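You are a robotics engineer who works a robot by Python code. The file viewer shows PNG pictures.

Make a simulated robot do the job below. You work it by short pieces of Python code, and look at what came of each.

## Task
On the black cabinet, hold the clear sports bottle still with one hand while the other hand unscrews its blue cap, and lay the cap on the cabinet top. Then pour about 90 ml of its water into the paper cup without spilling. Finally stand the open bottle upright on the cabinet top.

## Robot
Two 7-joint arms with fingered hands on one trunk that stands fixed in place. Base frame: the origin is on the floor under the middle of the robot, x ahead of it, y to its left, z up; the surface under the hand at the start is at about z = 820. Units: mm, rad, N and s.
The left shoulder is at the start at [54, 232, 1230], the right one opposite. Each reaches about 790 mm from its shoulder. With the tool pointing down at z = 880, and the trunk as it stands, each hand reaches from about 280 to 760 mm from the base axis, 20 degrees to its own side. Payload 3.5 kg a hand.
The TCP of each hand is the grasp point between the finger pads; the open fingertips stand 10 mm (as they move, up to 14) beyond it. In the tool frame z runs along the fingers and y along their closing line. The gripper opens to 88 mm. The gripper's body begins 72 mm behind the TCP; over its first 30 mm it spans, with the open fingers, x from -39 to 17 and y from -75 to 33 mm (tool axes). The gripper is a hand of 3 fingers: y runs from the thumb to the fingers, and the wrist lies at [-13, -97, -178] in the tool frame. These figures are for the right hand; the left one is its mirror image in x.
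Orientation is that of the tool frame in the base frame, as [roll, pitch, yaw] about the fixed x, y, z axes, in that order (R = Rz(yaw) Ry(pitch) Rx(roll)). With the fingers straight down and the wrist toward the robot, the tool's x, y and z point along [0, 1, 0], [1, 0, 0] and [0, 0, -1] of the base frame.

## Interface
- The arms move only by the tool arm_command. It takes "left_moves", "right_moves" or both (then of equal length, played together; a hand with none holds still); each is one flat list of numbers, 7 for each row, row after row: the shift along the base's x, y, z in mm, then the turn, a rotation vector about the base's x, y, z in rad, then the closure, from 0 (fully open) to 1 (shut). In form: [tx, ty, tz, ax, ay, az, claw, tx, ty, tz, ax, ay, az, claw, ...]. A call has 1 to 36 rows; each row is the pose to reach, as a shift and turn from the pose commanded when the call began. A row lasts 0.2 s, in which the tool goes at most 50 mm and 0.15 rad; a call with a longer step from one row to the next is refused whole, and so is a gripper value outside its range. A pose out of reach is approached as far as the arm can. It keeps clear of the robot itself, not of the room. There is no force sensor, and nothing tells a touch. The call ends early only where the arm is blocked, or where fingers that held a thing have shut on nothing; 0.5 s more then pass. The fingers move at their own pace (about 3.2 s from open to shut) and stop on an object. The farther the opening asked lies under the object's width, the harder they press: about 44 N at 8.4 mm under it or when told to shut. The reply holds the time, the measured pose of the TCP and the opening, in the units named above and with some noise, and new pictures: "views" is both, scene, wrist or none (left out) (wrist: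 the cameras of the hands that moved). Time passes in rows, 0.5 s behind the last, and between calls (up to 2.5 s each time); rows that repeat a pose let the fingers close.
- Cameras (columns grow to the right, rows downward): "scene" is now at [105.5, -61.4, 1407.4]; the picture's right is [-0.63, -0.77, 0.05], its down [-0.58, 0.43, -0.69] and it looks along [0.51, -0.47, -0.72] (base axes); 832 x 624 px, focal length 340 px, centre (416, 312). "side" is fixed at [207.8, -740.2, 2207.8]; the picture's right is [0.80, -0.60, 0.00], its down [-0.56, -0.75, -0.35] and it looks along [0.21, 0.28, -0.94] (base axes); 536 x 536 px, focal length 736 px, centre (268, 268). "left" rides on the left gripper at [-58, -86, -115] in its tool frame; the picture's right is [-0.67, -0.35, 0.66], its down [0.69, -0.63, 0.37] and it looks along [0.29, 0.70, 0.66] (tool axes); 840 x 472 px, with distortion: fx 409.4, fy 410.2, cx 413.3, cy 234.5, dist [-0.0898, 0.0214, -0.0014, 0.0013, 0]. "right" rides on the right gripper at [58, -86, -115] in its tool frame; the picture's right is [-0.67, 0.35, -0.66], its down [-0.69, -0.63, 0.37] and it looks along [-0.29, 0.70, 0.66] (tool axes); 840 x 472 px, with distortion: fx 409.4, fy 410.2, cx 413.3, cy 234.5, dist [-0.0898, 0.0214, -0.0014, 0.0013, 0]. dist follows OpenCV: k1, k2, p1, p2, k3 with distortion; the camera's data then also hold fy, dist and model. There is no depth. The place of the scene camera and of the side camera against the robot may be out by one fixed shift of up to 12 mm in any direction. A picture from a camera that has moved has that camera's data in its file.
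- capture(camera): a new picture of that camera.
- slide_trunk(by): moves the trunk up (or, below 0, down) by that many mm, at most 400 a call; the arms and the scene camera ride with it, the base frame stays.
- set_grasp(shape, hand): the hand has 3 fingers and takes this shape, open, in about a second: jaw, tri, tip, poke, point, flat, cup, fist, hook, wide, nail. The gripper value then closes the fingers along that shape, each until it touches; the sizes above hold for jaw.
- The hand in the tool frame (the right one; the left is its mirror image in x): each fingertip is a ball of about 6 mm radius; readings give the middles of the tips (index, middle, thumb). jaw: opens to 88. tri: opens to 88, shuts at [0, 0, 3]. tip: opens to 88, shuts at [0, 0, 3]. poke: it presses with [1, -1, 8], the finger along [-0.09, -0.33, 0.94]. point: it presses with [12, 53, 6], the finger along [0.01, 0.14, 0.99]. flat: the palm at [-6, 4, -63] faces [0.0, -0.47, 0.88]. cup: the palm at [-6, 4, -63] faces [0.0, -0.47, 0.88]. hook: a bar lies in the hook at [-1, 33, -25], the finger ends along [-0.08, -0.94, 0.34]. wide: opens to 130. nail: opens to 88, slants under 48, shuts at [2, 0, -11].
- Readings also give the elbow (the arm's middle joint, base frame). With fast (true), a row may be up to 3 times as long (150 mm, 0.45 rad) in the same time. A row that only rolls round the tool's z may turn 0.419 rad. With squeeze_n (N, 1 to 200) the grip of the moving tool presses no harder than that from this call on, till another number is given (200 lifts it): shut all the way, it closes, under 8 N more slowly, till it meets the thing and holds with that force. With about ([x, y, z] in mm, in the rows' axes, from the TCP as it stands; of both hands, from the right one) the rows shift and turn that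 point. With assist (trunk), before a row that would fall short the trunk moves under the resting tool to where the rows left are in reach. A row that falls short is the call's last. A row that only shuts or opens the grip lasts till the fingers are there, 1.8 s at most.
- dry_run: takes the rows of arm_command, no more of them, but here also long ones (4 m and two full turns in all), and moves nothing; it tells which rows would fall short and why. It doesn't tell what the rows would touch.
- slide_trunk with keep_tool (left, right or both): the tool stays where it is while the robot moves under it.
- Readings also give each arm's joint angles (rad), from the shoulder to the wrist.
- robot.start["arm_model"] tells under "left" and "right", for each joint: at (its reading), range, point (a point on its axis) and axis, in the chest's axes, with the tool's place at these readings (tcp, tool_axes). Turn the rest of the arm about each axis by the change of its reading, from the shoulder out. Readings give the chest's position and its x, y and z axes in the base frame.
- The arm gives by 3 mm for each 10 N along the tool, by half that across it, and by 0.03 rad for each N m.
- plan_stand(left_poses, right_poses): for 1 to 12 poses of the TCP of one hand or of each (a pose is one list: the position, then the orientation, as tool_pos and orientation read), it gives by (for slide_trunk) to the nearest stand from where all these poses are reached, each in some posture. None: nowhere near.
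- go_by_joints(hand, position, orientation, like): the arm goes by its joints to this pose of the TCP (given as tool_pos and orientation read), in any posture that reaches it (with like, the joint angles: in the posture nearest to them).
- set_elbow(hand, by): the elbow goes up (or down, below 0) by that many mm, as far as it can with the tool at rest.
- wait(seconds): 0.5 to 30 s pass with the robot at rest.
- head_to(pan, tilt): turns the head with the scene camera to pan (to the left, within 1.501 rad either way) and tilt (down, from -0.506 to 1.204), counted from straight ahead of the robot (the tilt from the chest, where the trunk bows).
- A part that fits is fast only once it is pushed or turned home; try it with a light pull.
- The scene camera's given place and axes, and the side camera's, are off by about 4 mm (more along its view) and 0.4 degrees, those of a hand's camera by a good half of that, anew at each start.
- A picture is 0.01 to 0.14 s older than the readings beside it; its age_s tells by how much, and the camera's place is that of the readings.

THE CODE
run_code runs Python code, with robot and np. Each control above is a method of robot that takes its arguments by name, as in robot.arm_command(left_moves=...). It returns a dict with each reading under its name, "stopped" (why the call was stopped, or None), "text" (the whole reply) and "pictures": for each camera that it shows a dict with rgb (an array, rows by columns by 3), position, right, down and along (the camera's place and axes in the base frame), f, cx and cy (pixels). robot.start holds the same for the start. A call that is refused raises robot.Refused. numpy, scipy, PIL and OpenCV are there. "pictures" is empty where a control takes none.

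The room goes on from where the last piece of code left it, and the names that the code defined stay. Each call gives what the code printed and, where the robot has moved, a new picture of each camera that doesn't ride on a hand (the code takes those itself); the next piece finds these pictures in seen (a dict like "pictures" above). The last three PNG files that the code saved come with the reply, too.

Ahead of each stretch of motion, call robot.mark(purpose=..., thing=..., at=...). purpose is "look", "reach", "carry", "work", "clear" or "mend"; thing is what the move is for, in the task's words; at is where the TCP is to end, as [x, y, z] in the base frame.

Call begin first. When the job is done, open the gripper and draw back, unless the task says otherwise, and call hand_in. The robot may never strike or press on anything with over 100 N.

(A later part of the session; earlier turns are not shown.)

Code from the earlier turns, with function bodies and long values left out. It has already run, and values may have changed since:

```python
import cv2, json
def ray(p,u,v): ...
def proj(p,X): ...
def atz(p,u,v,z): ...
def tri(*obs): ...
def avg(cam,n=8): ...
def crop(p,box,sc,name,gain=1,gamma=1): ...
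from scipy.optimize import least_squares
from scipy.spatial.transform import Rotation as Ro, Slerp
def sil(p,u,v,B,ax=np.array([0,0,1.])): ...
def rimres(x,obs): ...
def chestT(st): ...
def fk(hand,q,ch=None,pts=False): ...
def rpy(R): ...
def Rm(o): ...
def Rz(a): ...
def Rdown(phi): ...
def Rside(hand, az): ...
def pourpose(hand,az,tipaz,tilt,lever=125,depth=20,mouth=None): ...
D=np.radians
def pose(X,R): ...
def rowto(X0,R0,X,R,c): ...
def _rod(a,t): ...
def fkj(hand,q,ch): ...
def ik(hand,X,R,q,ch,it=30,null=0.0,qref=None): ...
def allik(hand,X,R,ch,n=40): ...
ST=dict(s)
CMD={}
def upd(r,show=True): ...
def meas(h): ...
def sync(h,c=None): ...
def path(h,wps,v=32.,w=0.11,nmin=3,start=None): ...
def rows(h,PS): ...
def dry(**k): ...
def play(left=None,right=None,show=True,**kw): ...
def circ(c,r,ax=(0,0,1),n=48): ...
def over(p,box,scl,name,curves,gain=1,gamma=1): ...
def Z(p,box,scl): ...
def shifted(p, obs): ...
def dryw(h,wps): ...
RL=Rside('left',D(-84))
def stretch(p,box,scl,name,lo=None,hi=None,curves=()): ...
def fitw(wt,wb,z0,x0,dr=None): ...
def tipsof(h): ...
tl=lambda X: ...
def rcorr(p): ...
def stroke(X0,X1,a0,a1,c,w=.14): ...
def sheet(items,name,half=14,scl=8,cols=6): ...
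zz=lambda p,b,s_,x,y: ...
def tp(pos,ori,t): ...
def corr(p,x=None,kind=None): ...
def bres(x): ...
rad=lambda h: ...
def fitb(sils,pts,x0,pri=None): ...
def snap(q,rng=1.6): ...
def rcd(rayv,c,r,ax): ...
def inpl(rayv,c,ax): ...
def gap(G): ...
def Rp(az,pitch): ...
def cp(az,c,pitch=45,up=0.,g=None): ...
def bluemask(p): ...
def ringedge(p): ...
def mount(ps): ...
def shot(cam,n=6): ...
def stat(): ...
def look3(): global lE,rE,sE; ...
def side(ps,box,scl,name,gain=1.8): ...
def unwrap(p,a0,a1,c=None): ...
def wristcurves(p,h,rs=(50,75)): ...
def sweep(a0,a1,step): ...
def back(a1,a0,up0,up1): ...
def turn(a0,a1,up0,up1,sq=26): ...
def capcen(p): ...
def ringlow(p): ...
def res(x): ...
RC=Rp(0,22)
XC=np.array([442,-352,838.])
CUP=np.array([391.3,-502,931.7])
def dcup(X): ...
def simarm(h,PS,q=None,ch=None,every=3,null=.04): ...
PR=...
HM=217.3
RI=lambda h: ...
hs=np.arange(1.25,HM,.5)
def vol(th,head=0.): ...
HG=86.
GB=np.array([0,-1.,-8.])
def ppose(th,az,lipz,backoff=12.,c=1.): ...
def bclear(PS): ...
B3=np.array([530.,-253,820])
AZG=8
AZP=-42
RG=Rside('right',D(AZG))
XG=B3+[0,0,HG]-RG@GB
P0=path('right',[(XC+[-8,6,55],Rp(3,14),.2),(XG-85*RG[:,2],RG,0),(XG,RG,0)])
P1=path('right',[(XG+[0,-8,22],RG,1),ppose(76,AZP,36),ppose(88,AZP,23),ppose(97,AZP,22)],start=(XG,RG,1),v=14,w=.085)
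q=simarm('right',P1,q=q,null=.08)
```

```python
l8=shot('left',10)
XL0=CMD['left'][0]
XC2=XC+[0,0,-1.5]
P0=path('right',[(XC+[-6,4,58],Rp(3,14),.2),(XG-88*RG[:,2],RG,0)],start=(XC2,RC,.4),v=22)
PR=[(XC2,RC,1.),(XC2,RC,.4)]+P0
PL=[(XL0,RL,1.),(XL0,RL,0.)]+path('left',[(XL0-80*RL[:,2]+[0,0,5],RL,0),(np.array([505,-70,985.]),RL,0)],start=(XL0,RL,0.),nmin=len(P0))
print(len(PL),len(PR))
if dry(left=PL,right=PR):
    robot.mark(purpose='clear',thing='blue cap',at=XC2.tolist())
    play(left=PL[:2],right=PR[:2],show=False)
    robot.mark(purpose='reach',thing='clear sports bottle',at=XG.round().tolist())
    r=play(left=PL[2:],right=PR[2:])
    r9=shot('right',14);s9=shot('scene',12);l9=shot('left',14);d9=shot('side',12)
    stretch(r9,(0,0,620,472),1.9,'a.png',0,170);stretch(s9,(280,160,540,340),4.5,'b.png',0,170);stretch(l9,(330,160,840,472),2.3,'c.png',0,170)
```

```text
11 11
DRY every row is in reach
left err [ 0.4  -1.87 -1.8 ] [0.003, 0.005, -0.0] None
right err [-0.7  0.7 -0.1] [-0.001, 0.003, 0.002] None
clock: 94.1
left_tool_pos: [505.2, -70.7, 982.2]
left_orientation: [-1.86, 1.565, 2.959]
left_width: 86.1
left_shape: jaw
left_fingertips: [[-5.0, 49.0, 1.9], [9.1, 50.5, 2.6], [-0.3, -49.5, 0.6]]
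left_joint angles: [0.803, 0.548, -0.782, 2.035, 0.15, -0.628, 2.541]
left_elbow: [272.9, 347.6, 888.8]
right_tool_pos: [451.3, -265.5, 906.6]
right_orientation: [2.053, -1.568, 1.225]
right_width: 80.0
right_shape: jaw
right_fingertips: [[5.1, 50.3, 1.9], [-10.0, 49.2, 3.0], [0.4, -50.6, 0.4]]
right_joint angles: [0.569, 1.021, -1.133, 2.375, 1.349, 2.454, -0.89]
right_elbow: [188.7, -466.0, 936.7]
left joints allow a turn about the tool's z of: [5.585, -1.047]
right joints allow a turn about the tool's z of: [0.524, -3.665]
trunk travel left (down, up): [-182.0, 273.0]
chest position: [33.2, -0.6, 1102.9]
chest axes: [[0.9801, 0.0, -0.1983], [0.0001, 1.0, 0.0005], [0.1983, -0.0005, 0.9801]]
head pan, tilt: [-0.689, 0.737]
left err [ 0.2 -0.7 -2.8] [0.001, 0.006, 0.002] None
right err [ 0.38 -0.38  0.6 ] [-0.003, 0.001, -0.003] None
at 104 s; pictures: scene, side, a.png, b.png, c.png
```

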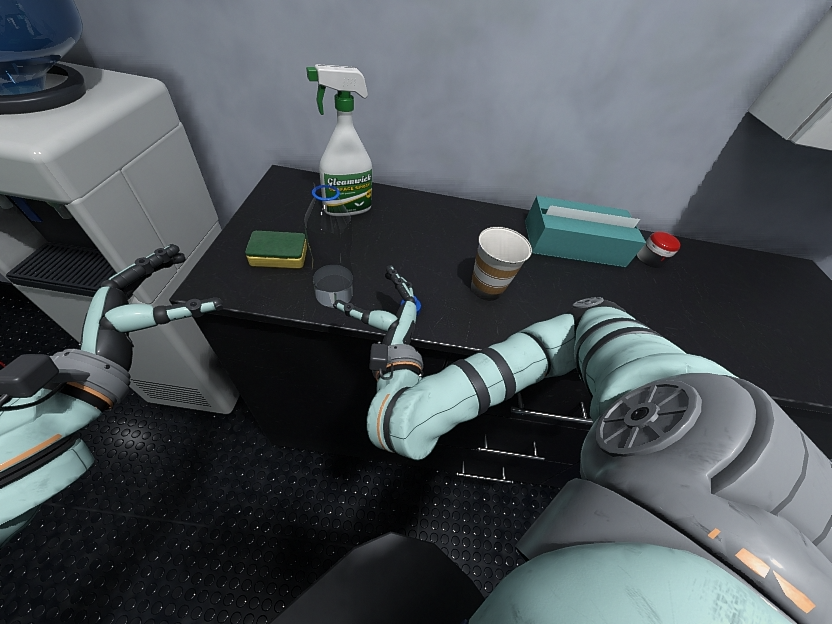

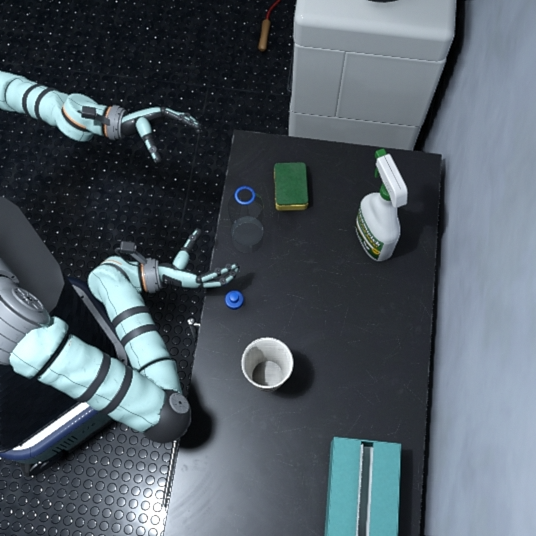

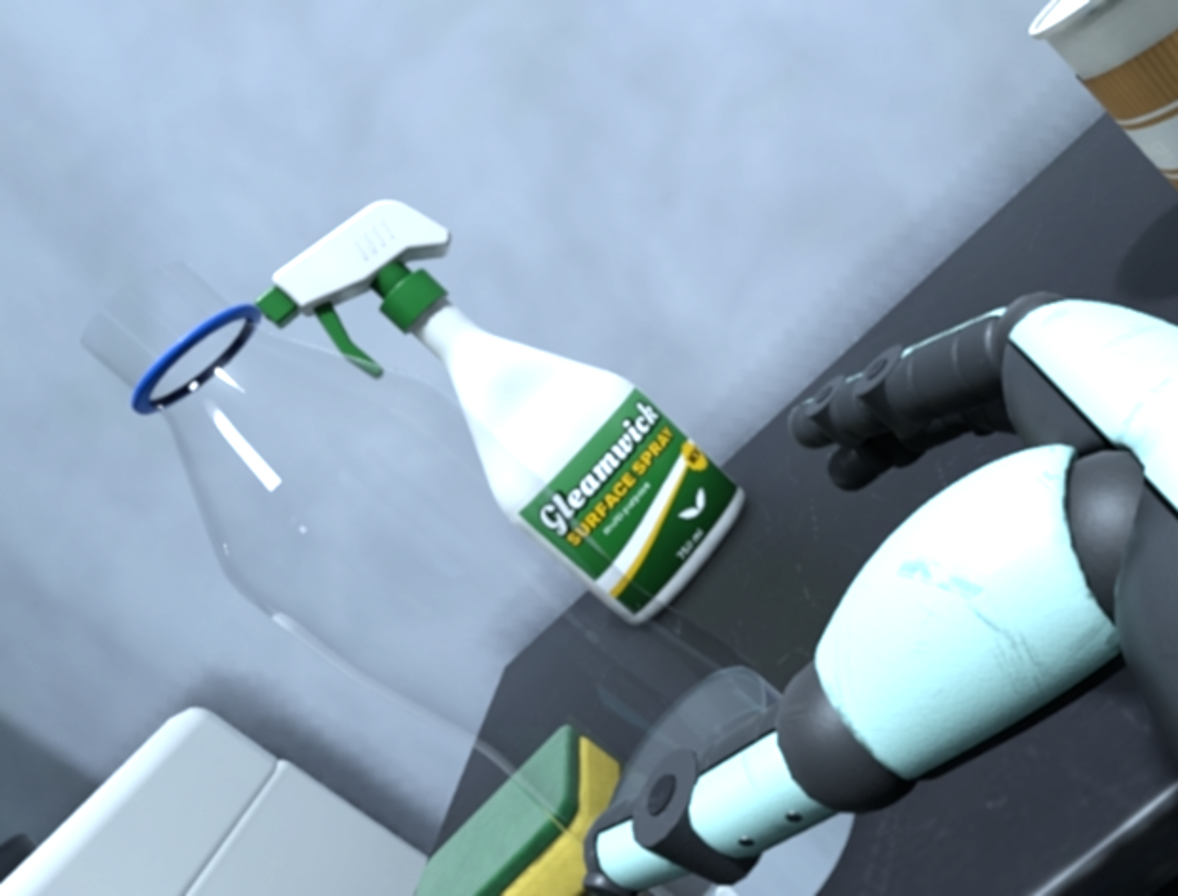

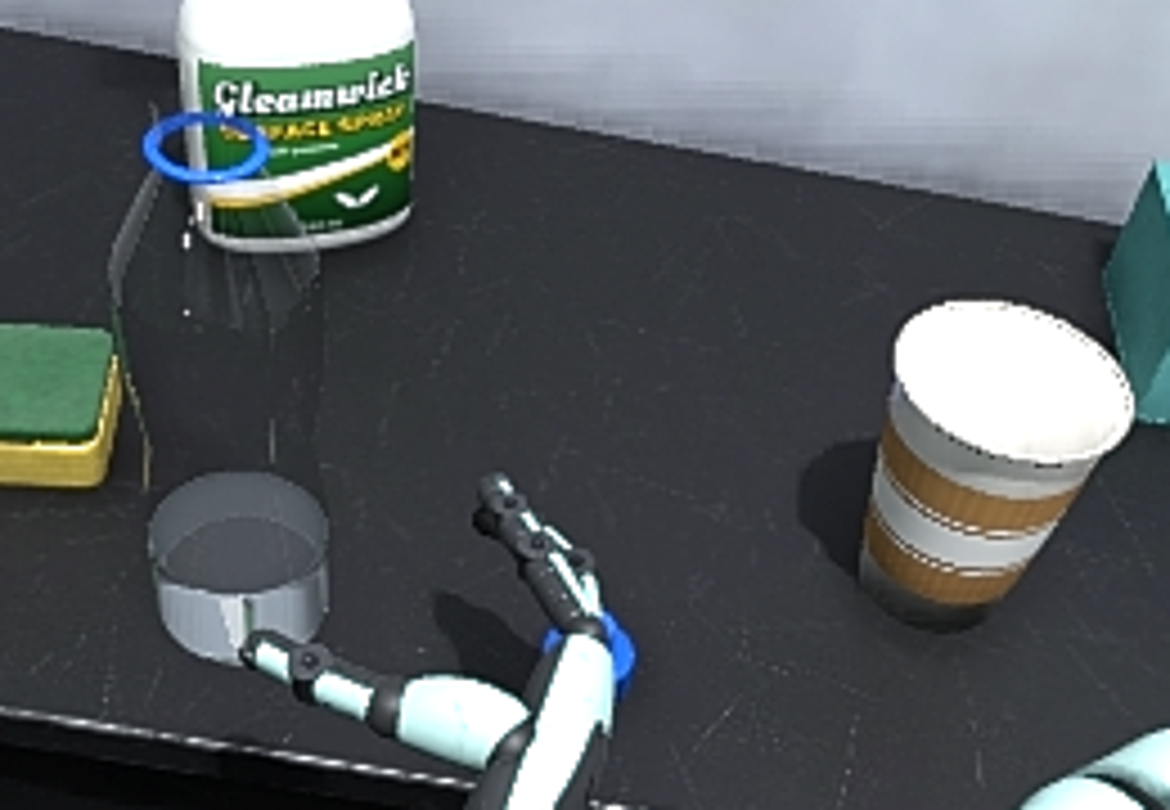

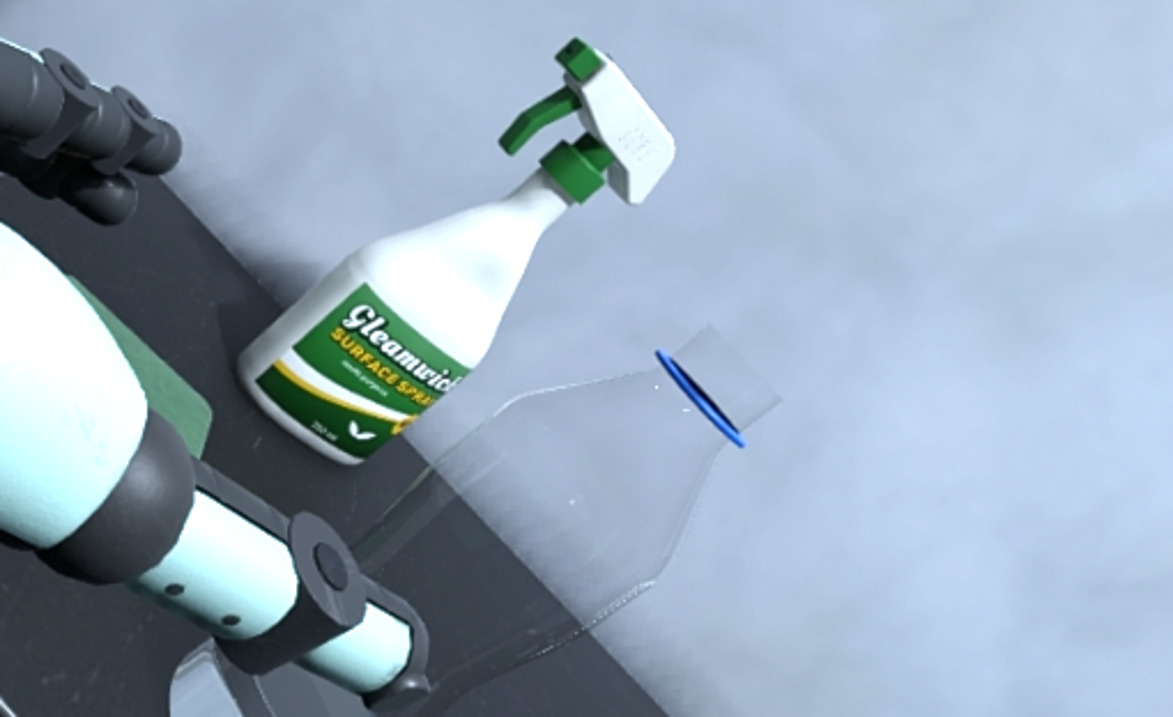

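```python
a=Z(r9,(0,0),1.9);b=Z(s9,(280,160),4.5);c=Z(l9,(330,160),2.3)
ring=tri(a(196,358),b(206,148),c(701,399),(d9,244.2,195.2));print(ring,tri(a(196,358),b(206,148)))
B3=np.array([*ring[0][:2],ring[0][2]-200.5])
print([np.round(sil(*q,B3),1) for q in(c(709,322),c(781,400),a(82,341),a(182,262))])
print('cap',atz(d9,234,299,835))
cs=[circ(B3,33.1),circ(B3+[0,0,40],32.5)]
stretch(r9,(300,330,470,472),6.5,'a.png',20,140,cs);stretch(l9,(390,410,520,472),8,'b.png',20,140,cs);stretch(l8,(170,370,350,472),6,'c.png',10,120,cs)
```

```text
(array([ 530.35, -252.48, 1021.25]), [np.float64(1.7492492069258312), np.float64(0.760298011227011), np.float64(1.3617099176602951), np.float64(0.6800786457724398)]) (array([ 530.28, -252.9 , 1021.88]), [np.float64(1.1361314529611508), np.float64(1.1361314529612718)])
[array([-15.8, 216. ]), array([ 12.4, 215.6]), array([-11.6, 219. ]), array([ 15.2, 219. ])]
cap [ 429.8  -344.54  835.  ]
at 104 s; pictures: a.png, b.png, c.png
```

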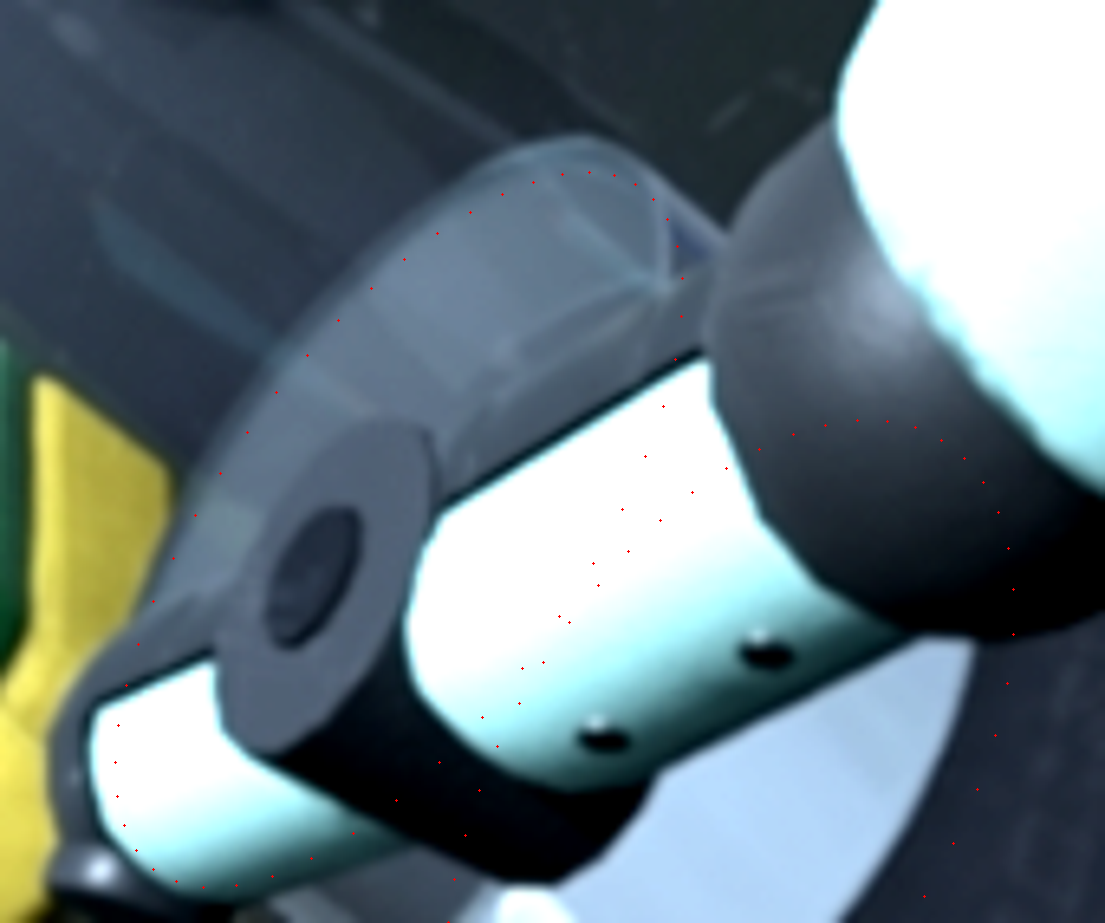

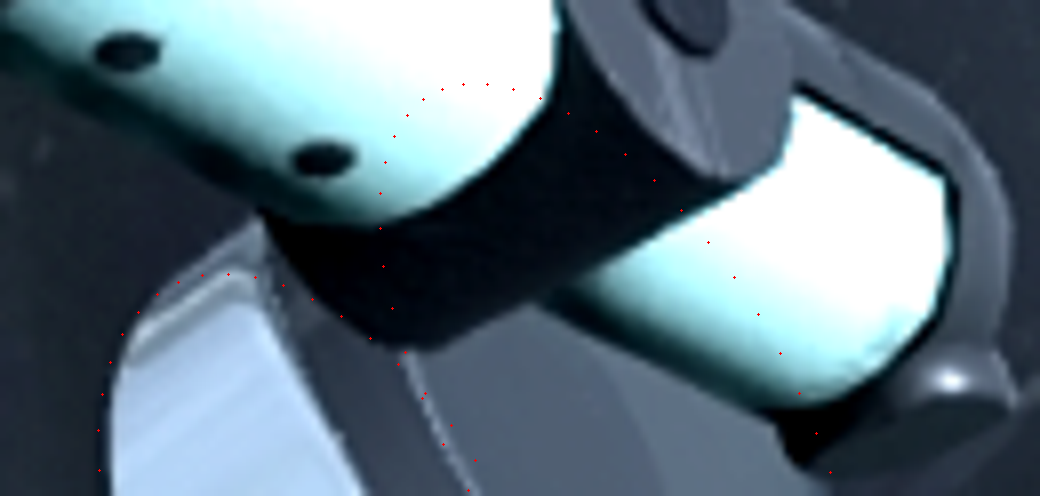

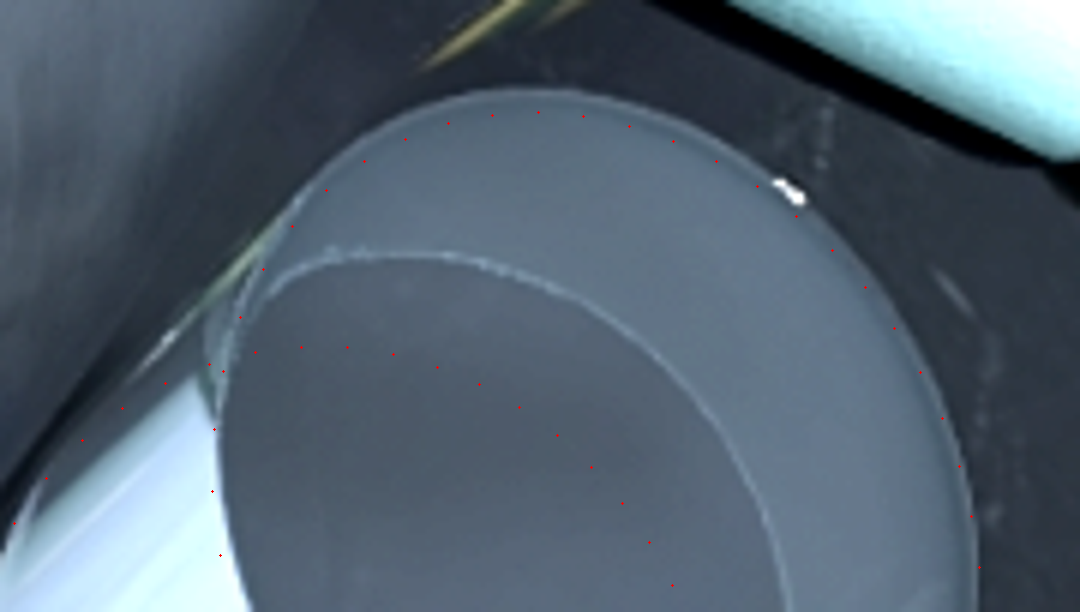

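```python
B3=np.array([530.3,-252.9,820.7]);HG=86.;GB=np.array([0,-1.5,-6.])
XG=B3+[0,0,HG]-RG@GB
PR=path('right',[(XG,RG,0.05)],v=22)+[(XG,RG,1.0)]
if dry(right=PR):
    r=play(right=PR,squeeze_n=18)
    rG=shot('right',10);sG=shot('scene',8);lG=shot('left',8)
    cs=[circ(B3,33.1),circ(B3+[0,0,40],32.5),circ(B3+[0,0,200.5],16.2),tipsof('right')]
    stretch(rG,(0,0,700,472),1.7,'a.png',0,170,cs);stretch(sG,(280,160,540,340),4.5,'b.png',0,170,cs);stretch(lG,(330,160,840,472),2.3,'c.png',0,170,cs)
```

```text
DRY every row is in reach
clock: 109.5
left_tool_pos: [505.4, -70.9, 982.1]
left_orientation: [-1.86, 1.565, 2.959]
left_width: 86.1
left_shape: jaw
left_fingertips: [[-5.0, 49.0, 1.9], [9.1, 50.5, 2.6], [-0.3, -49.5, 0.6]]
left_joint angles: [0.805, 0.548, -0.782, 2.037, 0.15, -0.628, 2.541]
left_elbow: [272.9, 347.6, 888.8]
right_tool_pos: [537.7, -254.4, 907.5]
right_orientation: [2.534, -1.569, 0.747]
right_width: 46.8
right_shape: jaw
right_fingertips: [[5.0, 25.9, 2.6], [-9.1, 27.8, 2.4], [1.6, -33.2, 2.5]]
right_joint angles: [0.833, 0.981, -1.183, 2.131, 1.695, 2.295, -0.677]
right_elbow: [255.1, -447.0, 958.8]
right joints allow a turn about the tool's z of: [1.222, -3.665]
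trunk travel left (down, up): [-182.0, 273.0]
chest position: [32.9, 0.2, 1102.0]
chest axes: [[0.98, 0.0001, -0.1989], [0.0, 1.0, 0.0006], [0.1989, -0.0006, 0.98]]
head pan, tilt: [-0.689, 0.737]
right err [ 1.25 -0.85  0.8 ] [-0.001, 0.001, -0.0] None
at 109 s; pictures: scene, side, a.png, b.png, c.png
```

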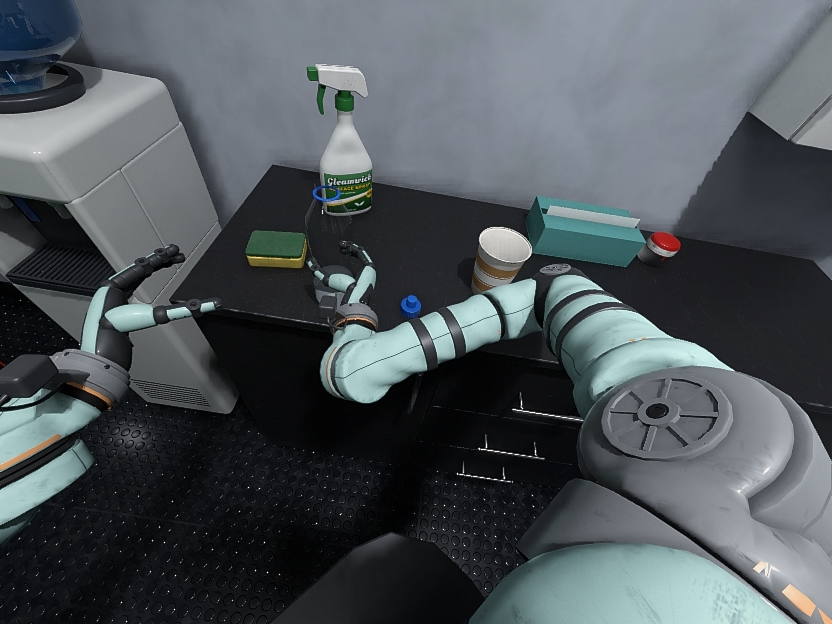

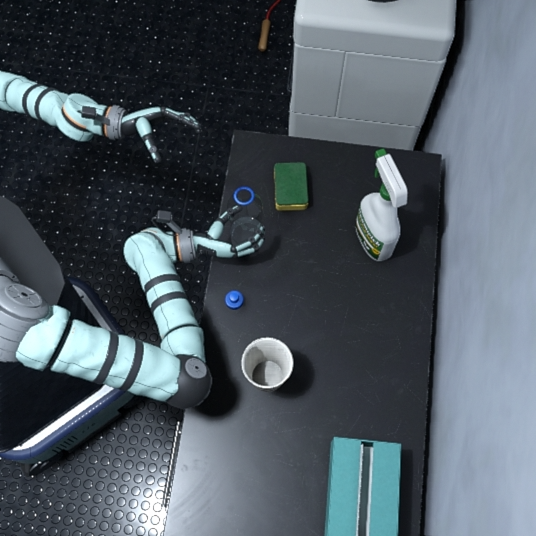

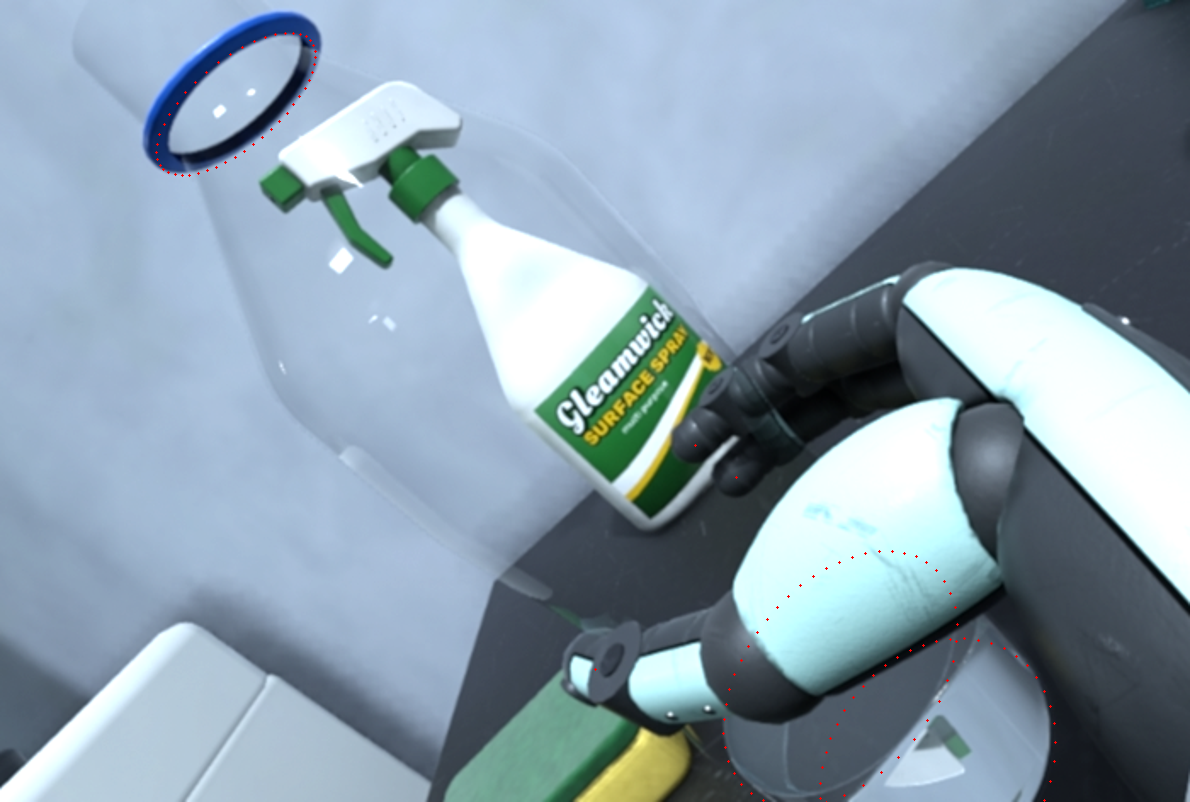

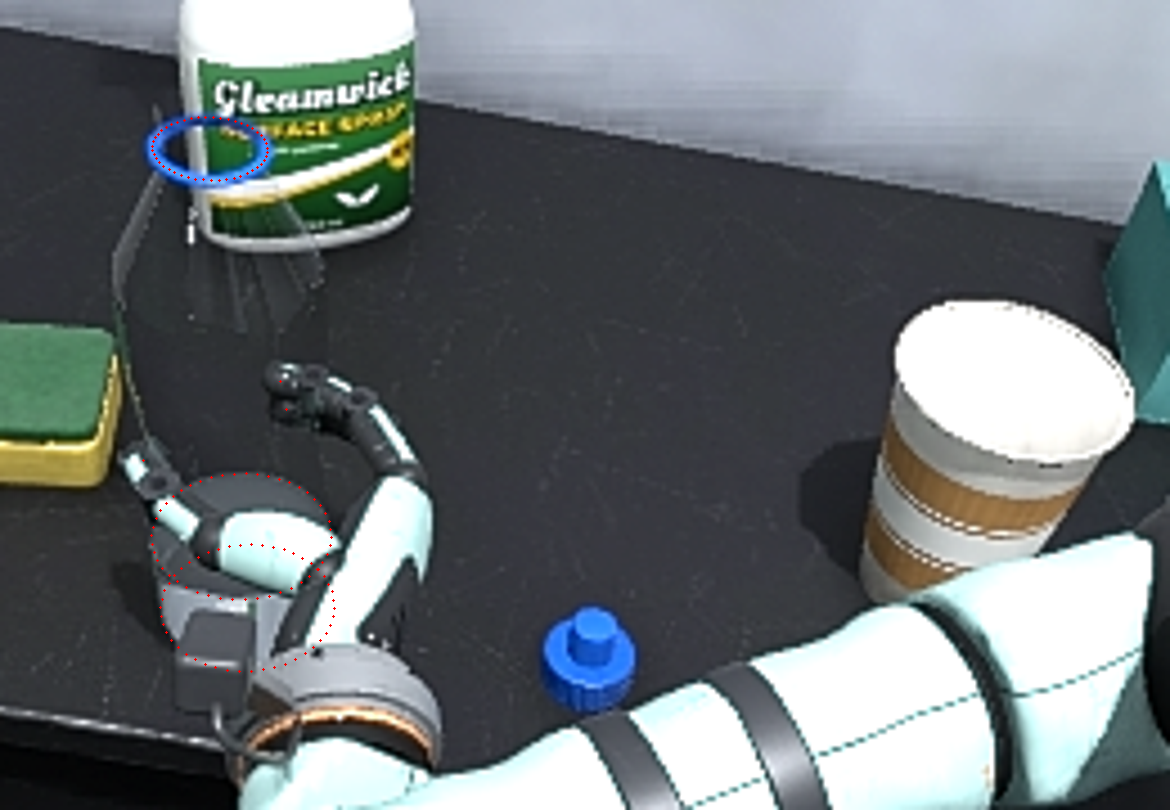

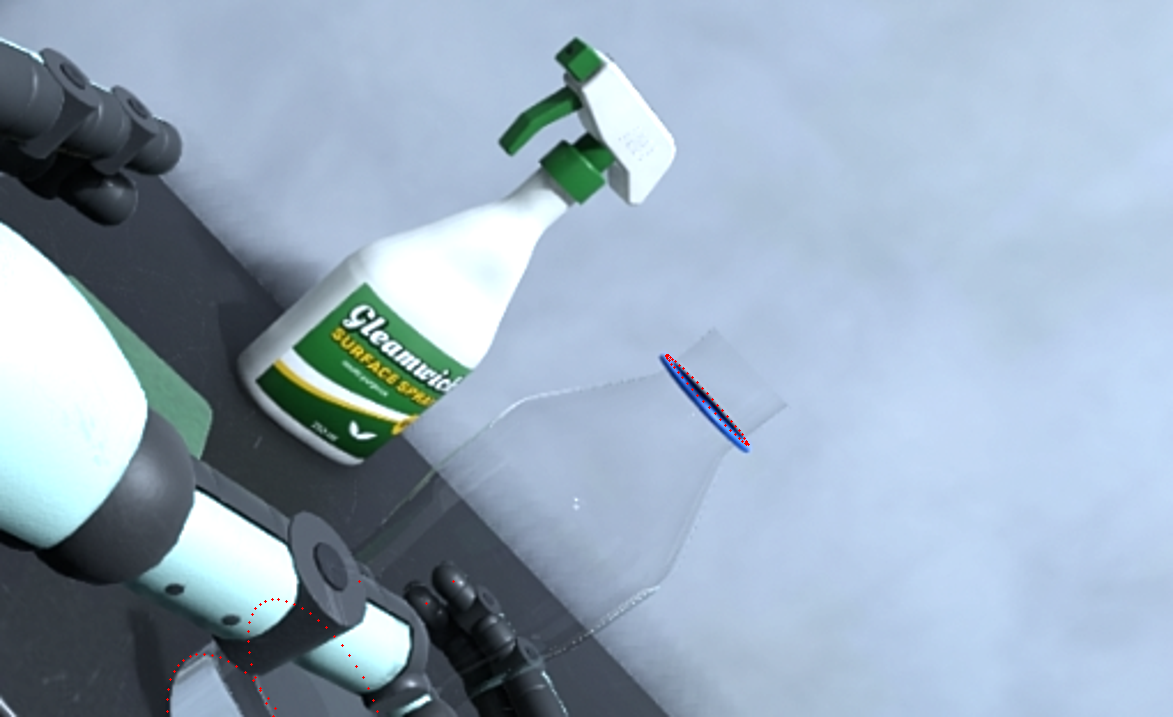

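```python
def ringpx(p):
    m=bluemask(p);m[:,300:]=0;m[150:]=0;n,lab,st,_=cv2.connectedComponentsWithStats(m.astype(np.uint8));m=lab==1+st[1:,4].argmax()
    g=p['rgb'][...,0].astype(float);x,y,w,h=st[1+st[1:,4].argmax(),:4]
    ys,xs=np.nonzero(m);return np.array([xs.min(),ys.min(),xs.max(),ys.max()])
print(ringpx(rG))
XGm,RGm=meas('right')
HG=86.8;GB=np.array([0,-2.9,-8.6])
P1=path('right',[(XG+[0,-6,24],RG,1),ppose(76,AZP,40)],v=14,w=.085);print(len(P1),bclear(P1))
if dry(right=P1+[ppose(88,AZP,24),ppose(98,AZP,22)]):
    robot.mark(purpose='carry',thing='clear sports bottle',at=P1[-1][0].round().tolist())
    r=play(right=P1)
    rP=shot('right',6);sP=shot('scene',6);dP=shot('side',8);print(ringpx(rP))
    def model():
        X,R=meas('right');b0=X+R@GB-HG*R[:,0];return [circ(b0,33.1,R[:,0]),circ(b0+200.5*R[:,0],16.2,R[:,0]),circ(CUP,45.9)]
    stretch(rP,(0,0,700,472),1.7,'a.png',0,170,model());stretch(sP,(340,150,560,320),5,'b.png',0,170,model());stretch(dP,(215,225,345,405),6,'c.png',0,200,model())
```

```text
[ 85   7 187 100]
23 [(207, 5), (207, 16), (204, 24), (198, 24), (191, 25), (184, 26), (176, 27), (168, 28), (161, 30), (155, 33), (148, 35), (140, 38), (131, 41), (120, 44), (107, 48), (95, 52), (82, 57), (70, 61), (58, 66), (45, 71), (32, 76), (24, 79), (20, 81)]
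DRY every row is in reach
clock: 114.8
left_tool_pos: [505.4, -70.9, 982.0]
left_orientation: [-1.86, 1.565, 2.959]
left_width: 86.1
left_shape: jaw
left_fingertips: [[-5.0, 49.0, 1.9], [9.1, 50.5, 2.6], [-0.3, -49.5, 0.6]]
left_joint angles: [0.801, 0.546, -0.784, 2.033, 0.148, -0.625, 2.541]
left_elbow: [273.7, 345.6, 890.4]
right_tool_pos: [492.7, -403.3, 950.5]
right_orientation: [-1.569, -0.242, -2.306]
right_width: 46.4
right_shape: jaw
right_fingertips: [[5.0, 25.9, 2.6], [-9.6, 28.4, 4.0], [-0.3, -32.4, 3.2]]
right_joint angles: [0.503, 0.291, 0.073, 2.239, 1.682, 2.45, -0.599]
right_elbow: [196.6, -314.8, 828.9]
right joints allow a turn about the tool's z of: [1.222, -4.363]
trunk travel left (down, up): [-182.0, 273.0]
chest position: [32.8, -0.1, 1102.1]
chest axes: [[0.9802, 0.0001, -0.1979], [0.0, 1.0, 0.0005], [0.1979, -0.0005, 0.9802]]
head pan, tilt: [-0.689, 0.737]
right err [ 0.42 -0.59 -0.59] [0.001, -0.003, -0.002] None
[ 80   8 178 103]
at 115 s; pictures: scene, side, a.png, b.png, c.png
```

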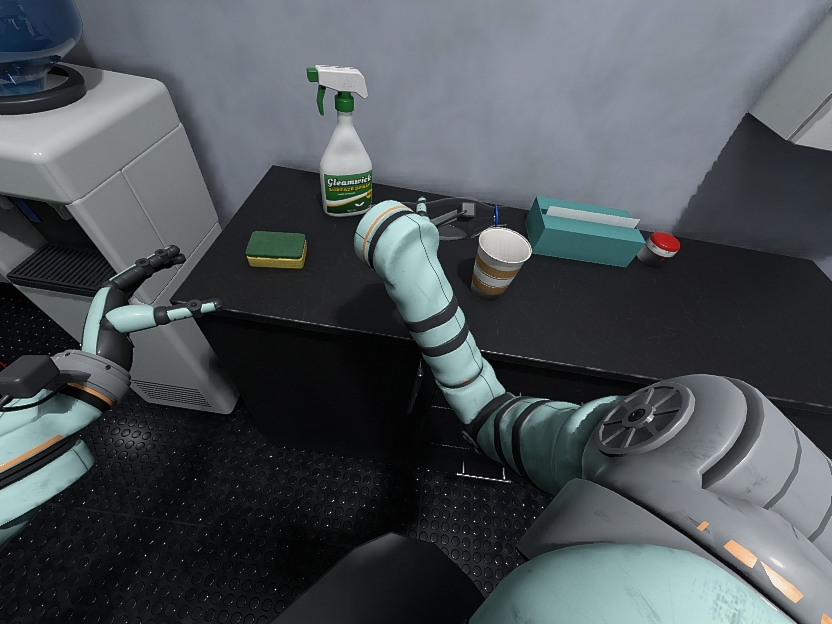

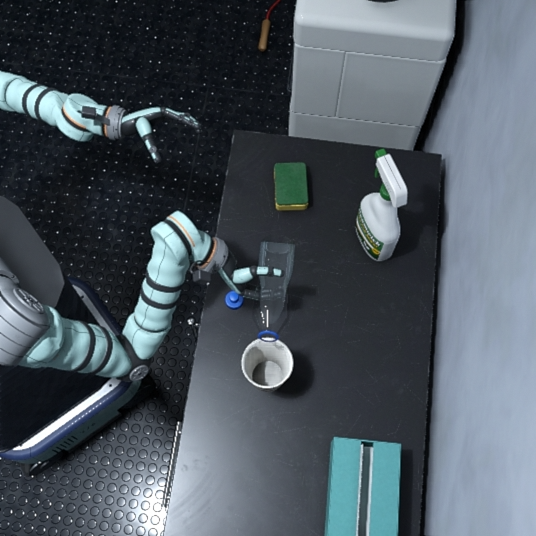

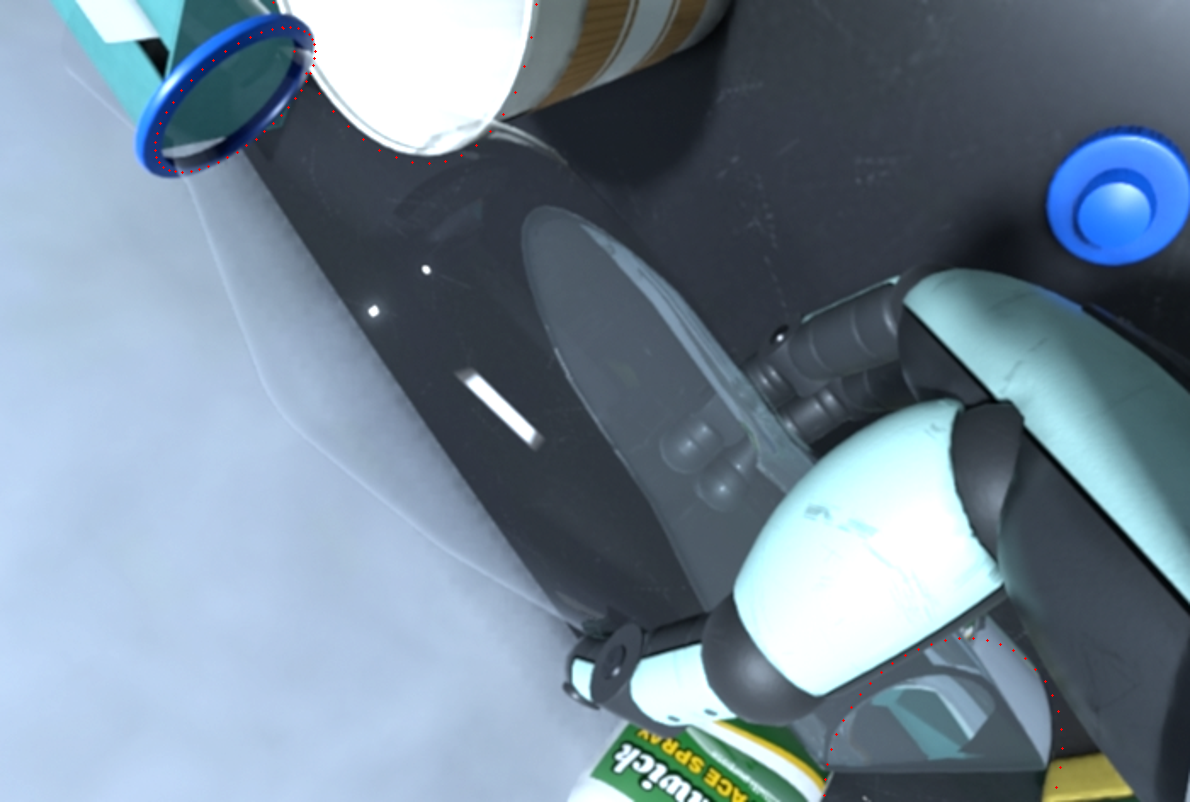

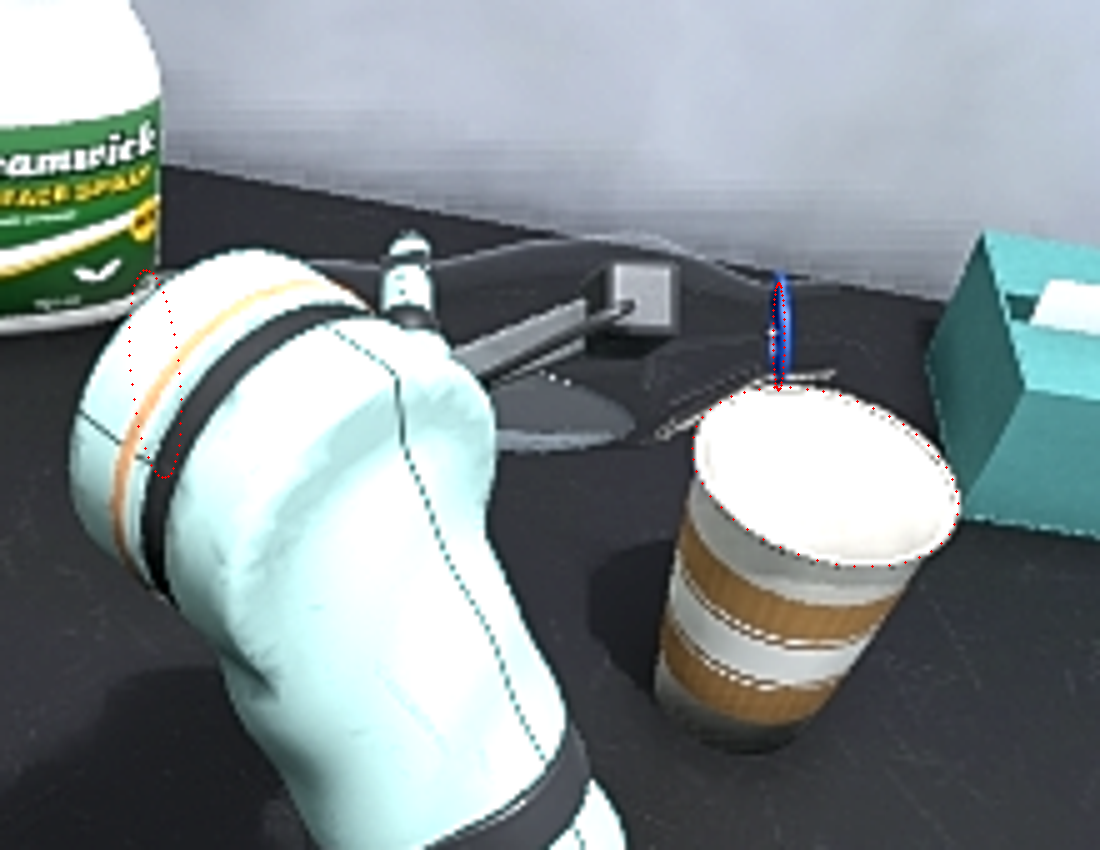

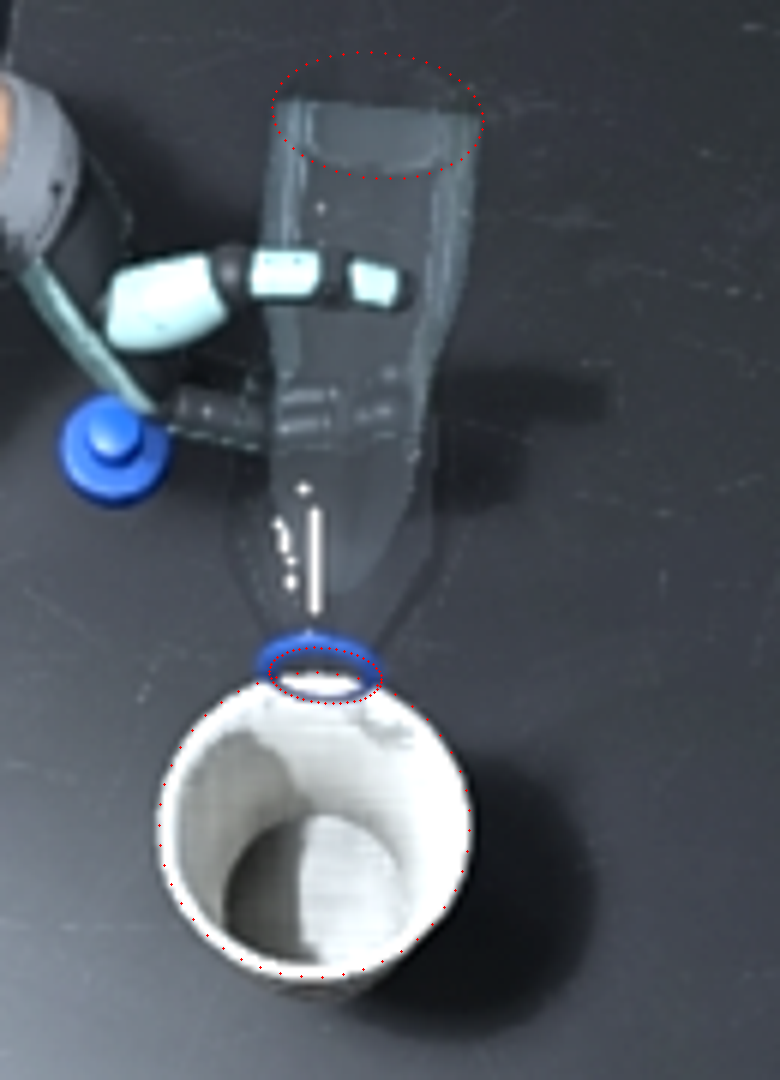

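```python
def ringpts(p):
    # outer edge of the blue ring, by its colour
    m=bluemask(p);m[:,300:]=0;m[150:]=0;n,lab,st,_=cv2.connectedComponentsWithStats(m.astype(np.uint8));m=(lab==1+st[1:,4].argmax()).astype(np.uint8)
    H=cv2.convexHull(np.argwhere(m)[:,::-1].astype(np.int32))[:,0];return [(p,float(u),float(v)) for u,v in H]
def fitpose(sils,ringp,basep):
    X,R=meas('right');b0=X+R@GB-HG*R[:,0];RS=[ray(*q) for q in ringp];BS=[ray(*q) for q in basep]
    def un(x): ax=R@[1,x[3]/100,x[4]/100];ax/=np.linalg.norm(ax);return b0+HG*R[:,0]+R@x[:3]-HG*ax,ax
    def res(x):
        b,ax=un(x);o=[]
        for q in sils: r_,h=sil(*q,b,ax);o.append(abs(r_)-rad(h))
        return np.r_[o,[.5*(rcd(q,b+200.5*ax,16.2,ax)-1.5) for q in RS],[inpl(q,b+1*ax,ax)-32.8 for q in BS],x[:3]*.1]
    f=least_squares(res,np.zeros(5)+.01,diff_step=1e-3);print('pose',f.x,np.sqrt(np.mean(f.fun**2)).round(2));return un(f.x)
H0=1.2
def volat(b,ax,zl):
    st=np.hypot(ax[0],ax[1]);hh=np.arange(H0+.25,HM,.5);r_=RI(hh);d=np.clip((b[2]+hh*ax[2]-zl)/st/r_,-1,1);return np.sum(r_**2*(np.arccos(d)-d*np.sqrt(1-d*d)))*.5/1000
def outline(b,ax,zl,n=400):
    st=np.hypot(ax[0],ax[1]);e=np.cross(ax,[0,0,1])/st;u=np.cross(e,ax);hh=np.linspace(H0,HM,n);y=(zl-b[2]-hh*ax[2])/st;w2=RI(hh)**2-y*y;k=w2>0;w=np.sqrt(w2[k]);C=b+np.outer(hh[k],ax)+np.outer(y[k],u)
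    t=np.linspace(-1,1,max(8,n//6))
    return np.vstack([C+np.outer(w,e),C-np.outer(w,e),C[0]+np.outer(t*w[0],e),C[-1]+np.outer(t*w[-1],e)])
def fitwater(b,ax,pts,z0):
    RS=[ray(*q) for q in pts];e=np.cross(ax,[0,0,1]);e/=np.linalg.norm(e);c=b+100*ax
    def geo(x):
        Rq=Ro.from_rotvec(e*D(x[1])).as_matrix();return Rq,c+Rq@(b-c),Rq@ax
    def res(x):
        Rq,b2,a2=geo(x);O=(outline(b2,a2,x[0],900)-c)@Rq+c
        return np.r_[[np.linalg.norm(np.cross(O-o,d),axis=1).min() for o,d in RS],x[1]*.2]
    f=min((least_squares(res,[z0+dz,.05],diff_step=[1e-4,1e-1]) for dz in(-3,0,3)),key=lambda f:f.cost);Rq,b2,a2=geo(f.x)
    print('level',f.x,'rms',np.sqrt(np.mean(f.fun**2)).round(2),'tilt cam',np.degrees(np.arccos(ax[2])).round(2),'tilt water',np.degrees(np.arccos(a2[2])).round(2),'V',volat(b2,a2,f.x[0]).round(1))
    return (outline(b2,a2,f.x[0],90)-c)@Rq+c
a=Z(rP,(0,0),1.7)
bb,ax=fitpose([a(*q) for q in[(66,68),(205,240),(260,385),(295,437),(440,548),(550,612),(565,162),(690,305),(745,372)]],ringpts(rP),[a(*q) for q in[(1020,655),(1048,705),(1050,755),(827,765)]])
O=fitwater(bb,ax,[a(*q) for q in[(548,206),(527,217),(522,250),(545,330),(590,420),(650,505),(700,605),(880,770),(980,769),(582,226)]],bb[2]+5)
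stretch(rP,(250,90,700,472),2.6,'a.png',20,150,[O,circ(bb+ax,32.8,ax)])
a=Z(rG,(0,0),1.7);stretch(rG,(415,340,635,472),5.4,'b.png',20,150)
```

```text
pose [ 1.81  0.22  0.65 -0.12  0.94] 0.4
level [938.46   0.19] rms 0.4 tilt cam 76.06 tilt water 75.87 V 122.6
at 115 s; pictures: a.png, b.png
```

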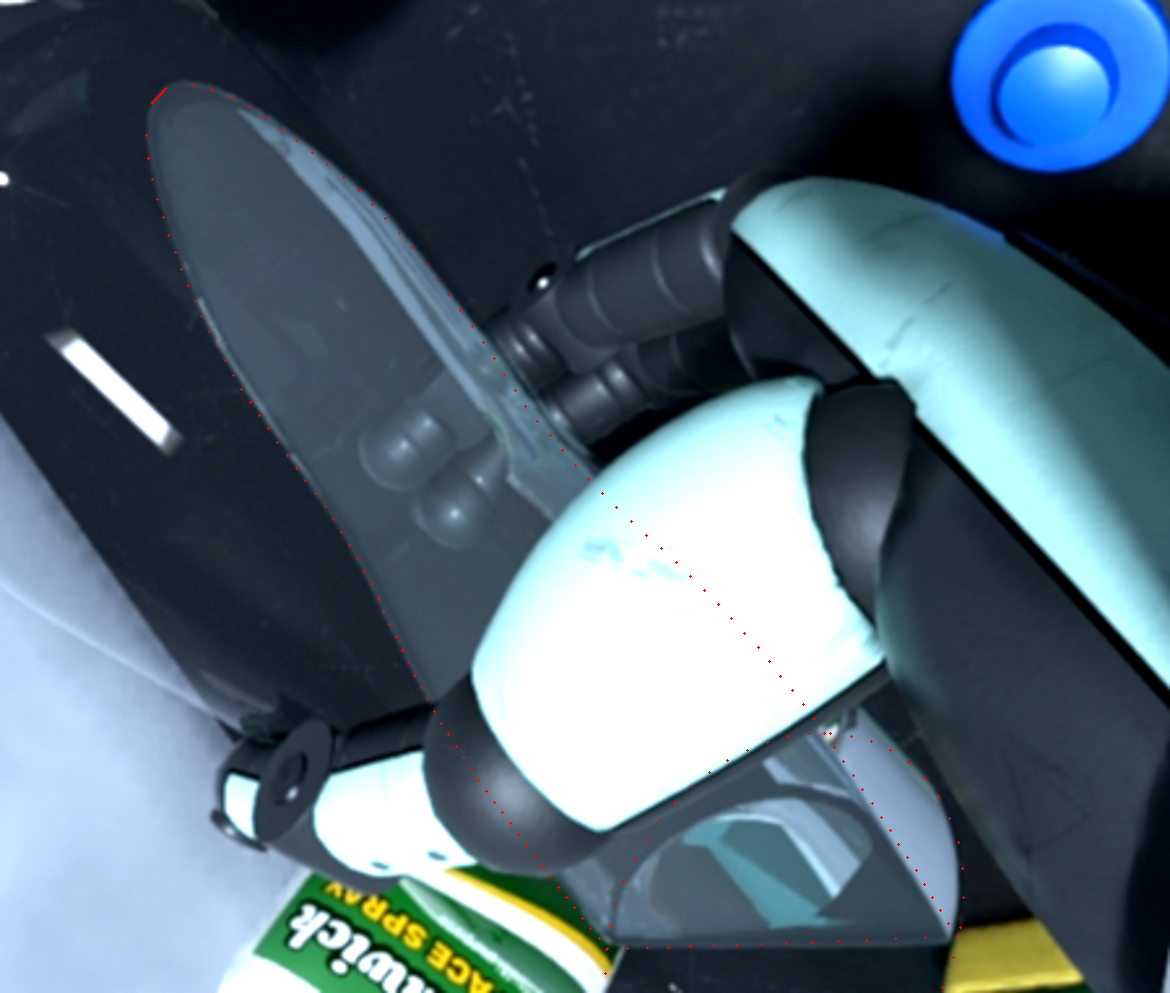

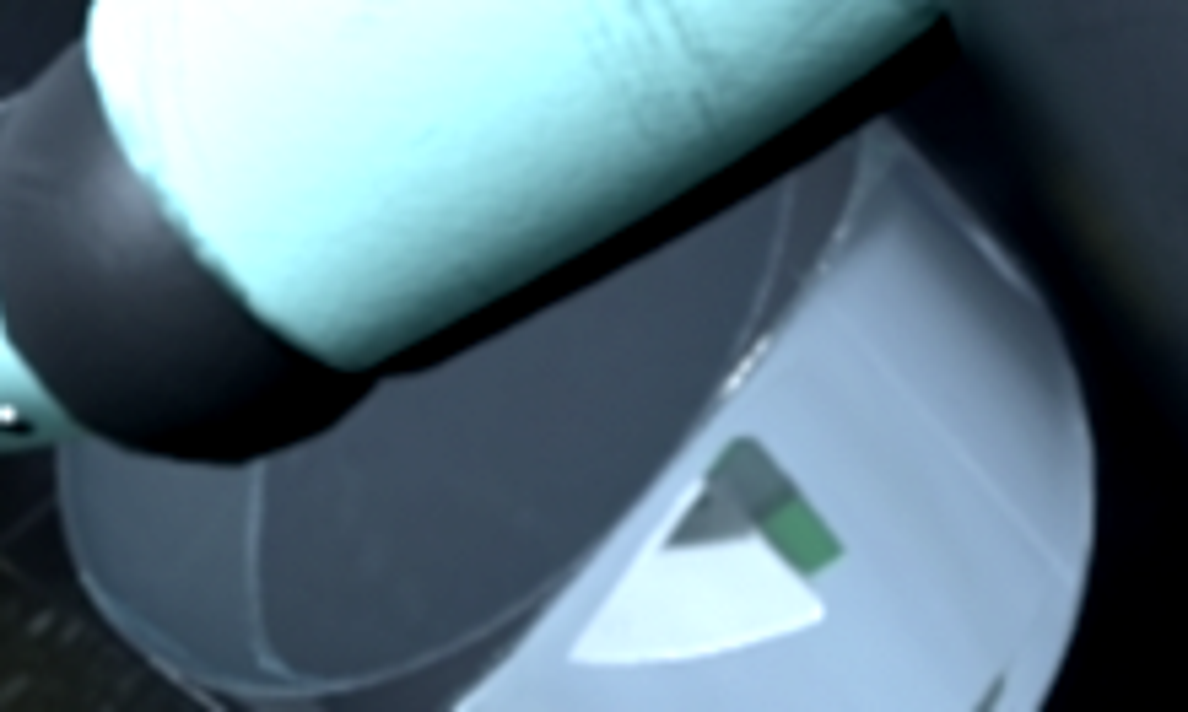

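```python
a=Z(rG,(415,340),5.4)
wtG=[a(*q) for q in[(60,500),(120,625),(280,697),(440,660),(560,580),(745,365),(825,260),(865,150)]];wbG=[a(*q) for q in[(1045,310),(1085,410),(1094,520),(1075,625),(1045,705)]]
fitw(wtG,wbG,823,[530,-253],0);fitw(wtG,wbG,823,[530,-253],-.5)
def pp(th): return ppose(th,AZP,float(np.interp(th,[76,88,95],[40,24,21])))
PR=[pp(t) for t in(77,79,81,83,84.8,86.3,87.5,88.5,89.3,90,90.6,91.2,91.7,92.1,92.4,92.5)];print(bclear(PR))
def plook():
    global rP,sP,dP
    rP=shot('right',2);sP=shot('scene',1);dP=shot('side',2);print(ringpx(rP))
    stretch(rP,(0,0,700,472),1.7,'a.png',0,190);stretch(sP,(420,170,560,310),6,'b.png',0,230);stretch(dP,(225,235,315,405),6,'c.png',0,230)
robot.mark(purpose='work',thing='water into the paper cup',at=PR[-1][0].round().tolist())
r=play(right=PR,show=False);stat();plook()
```

```text
[ 531.54 -256.65   36.64   34.05   33.  ] 2.81 V 133.5
[ 530.95 -256.43   37.22   33.98   33.  ] 2.71 V 135.0
[(20, 83), (19, 88), (19, 92), (18, 97), (17, 102), (17, 105), (16, 108), (16, 111), (16, 114), (17, 116), (17, 118), (17, 120), (17, 122), (18, 123), (18, 124), (18, 124)]
right err [1.97 0.81 0.25] [-0.002, 0.003, -0.002] None
118.2 None R [494.6, -401.5, 971.0] 45.5 [[4.5, 26.1, 2.9], [-10.3, 28.1, 2.9], [1.2, -31.9, 1.2]] 
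    L [505.4, -70.9, 982.0] 86.1 [[-5.0, 49.0, 1.9], [9.1, 50.5, 2.6], [-0.3, -49.5, 0.6]]
[ 87   6 190  98]
at 119 s; pictures: scene, side, a.png, b.png, c.png
```

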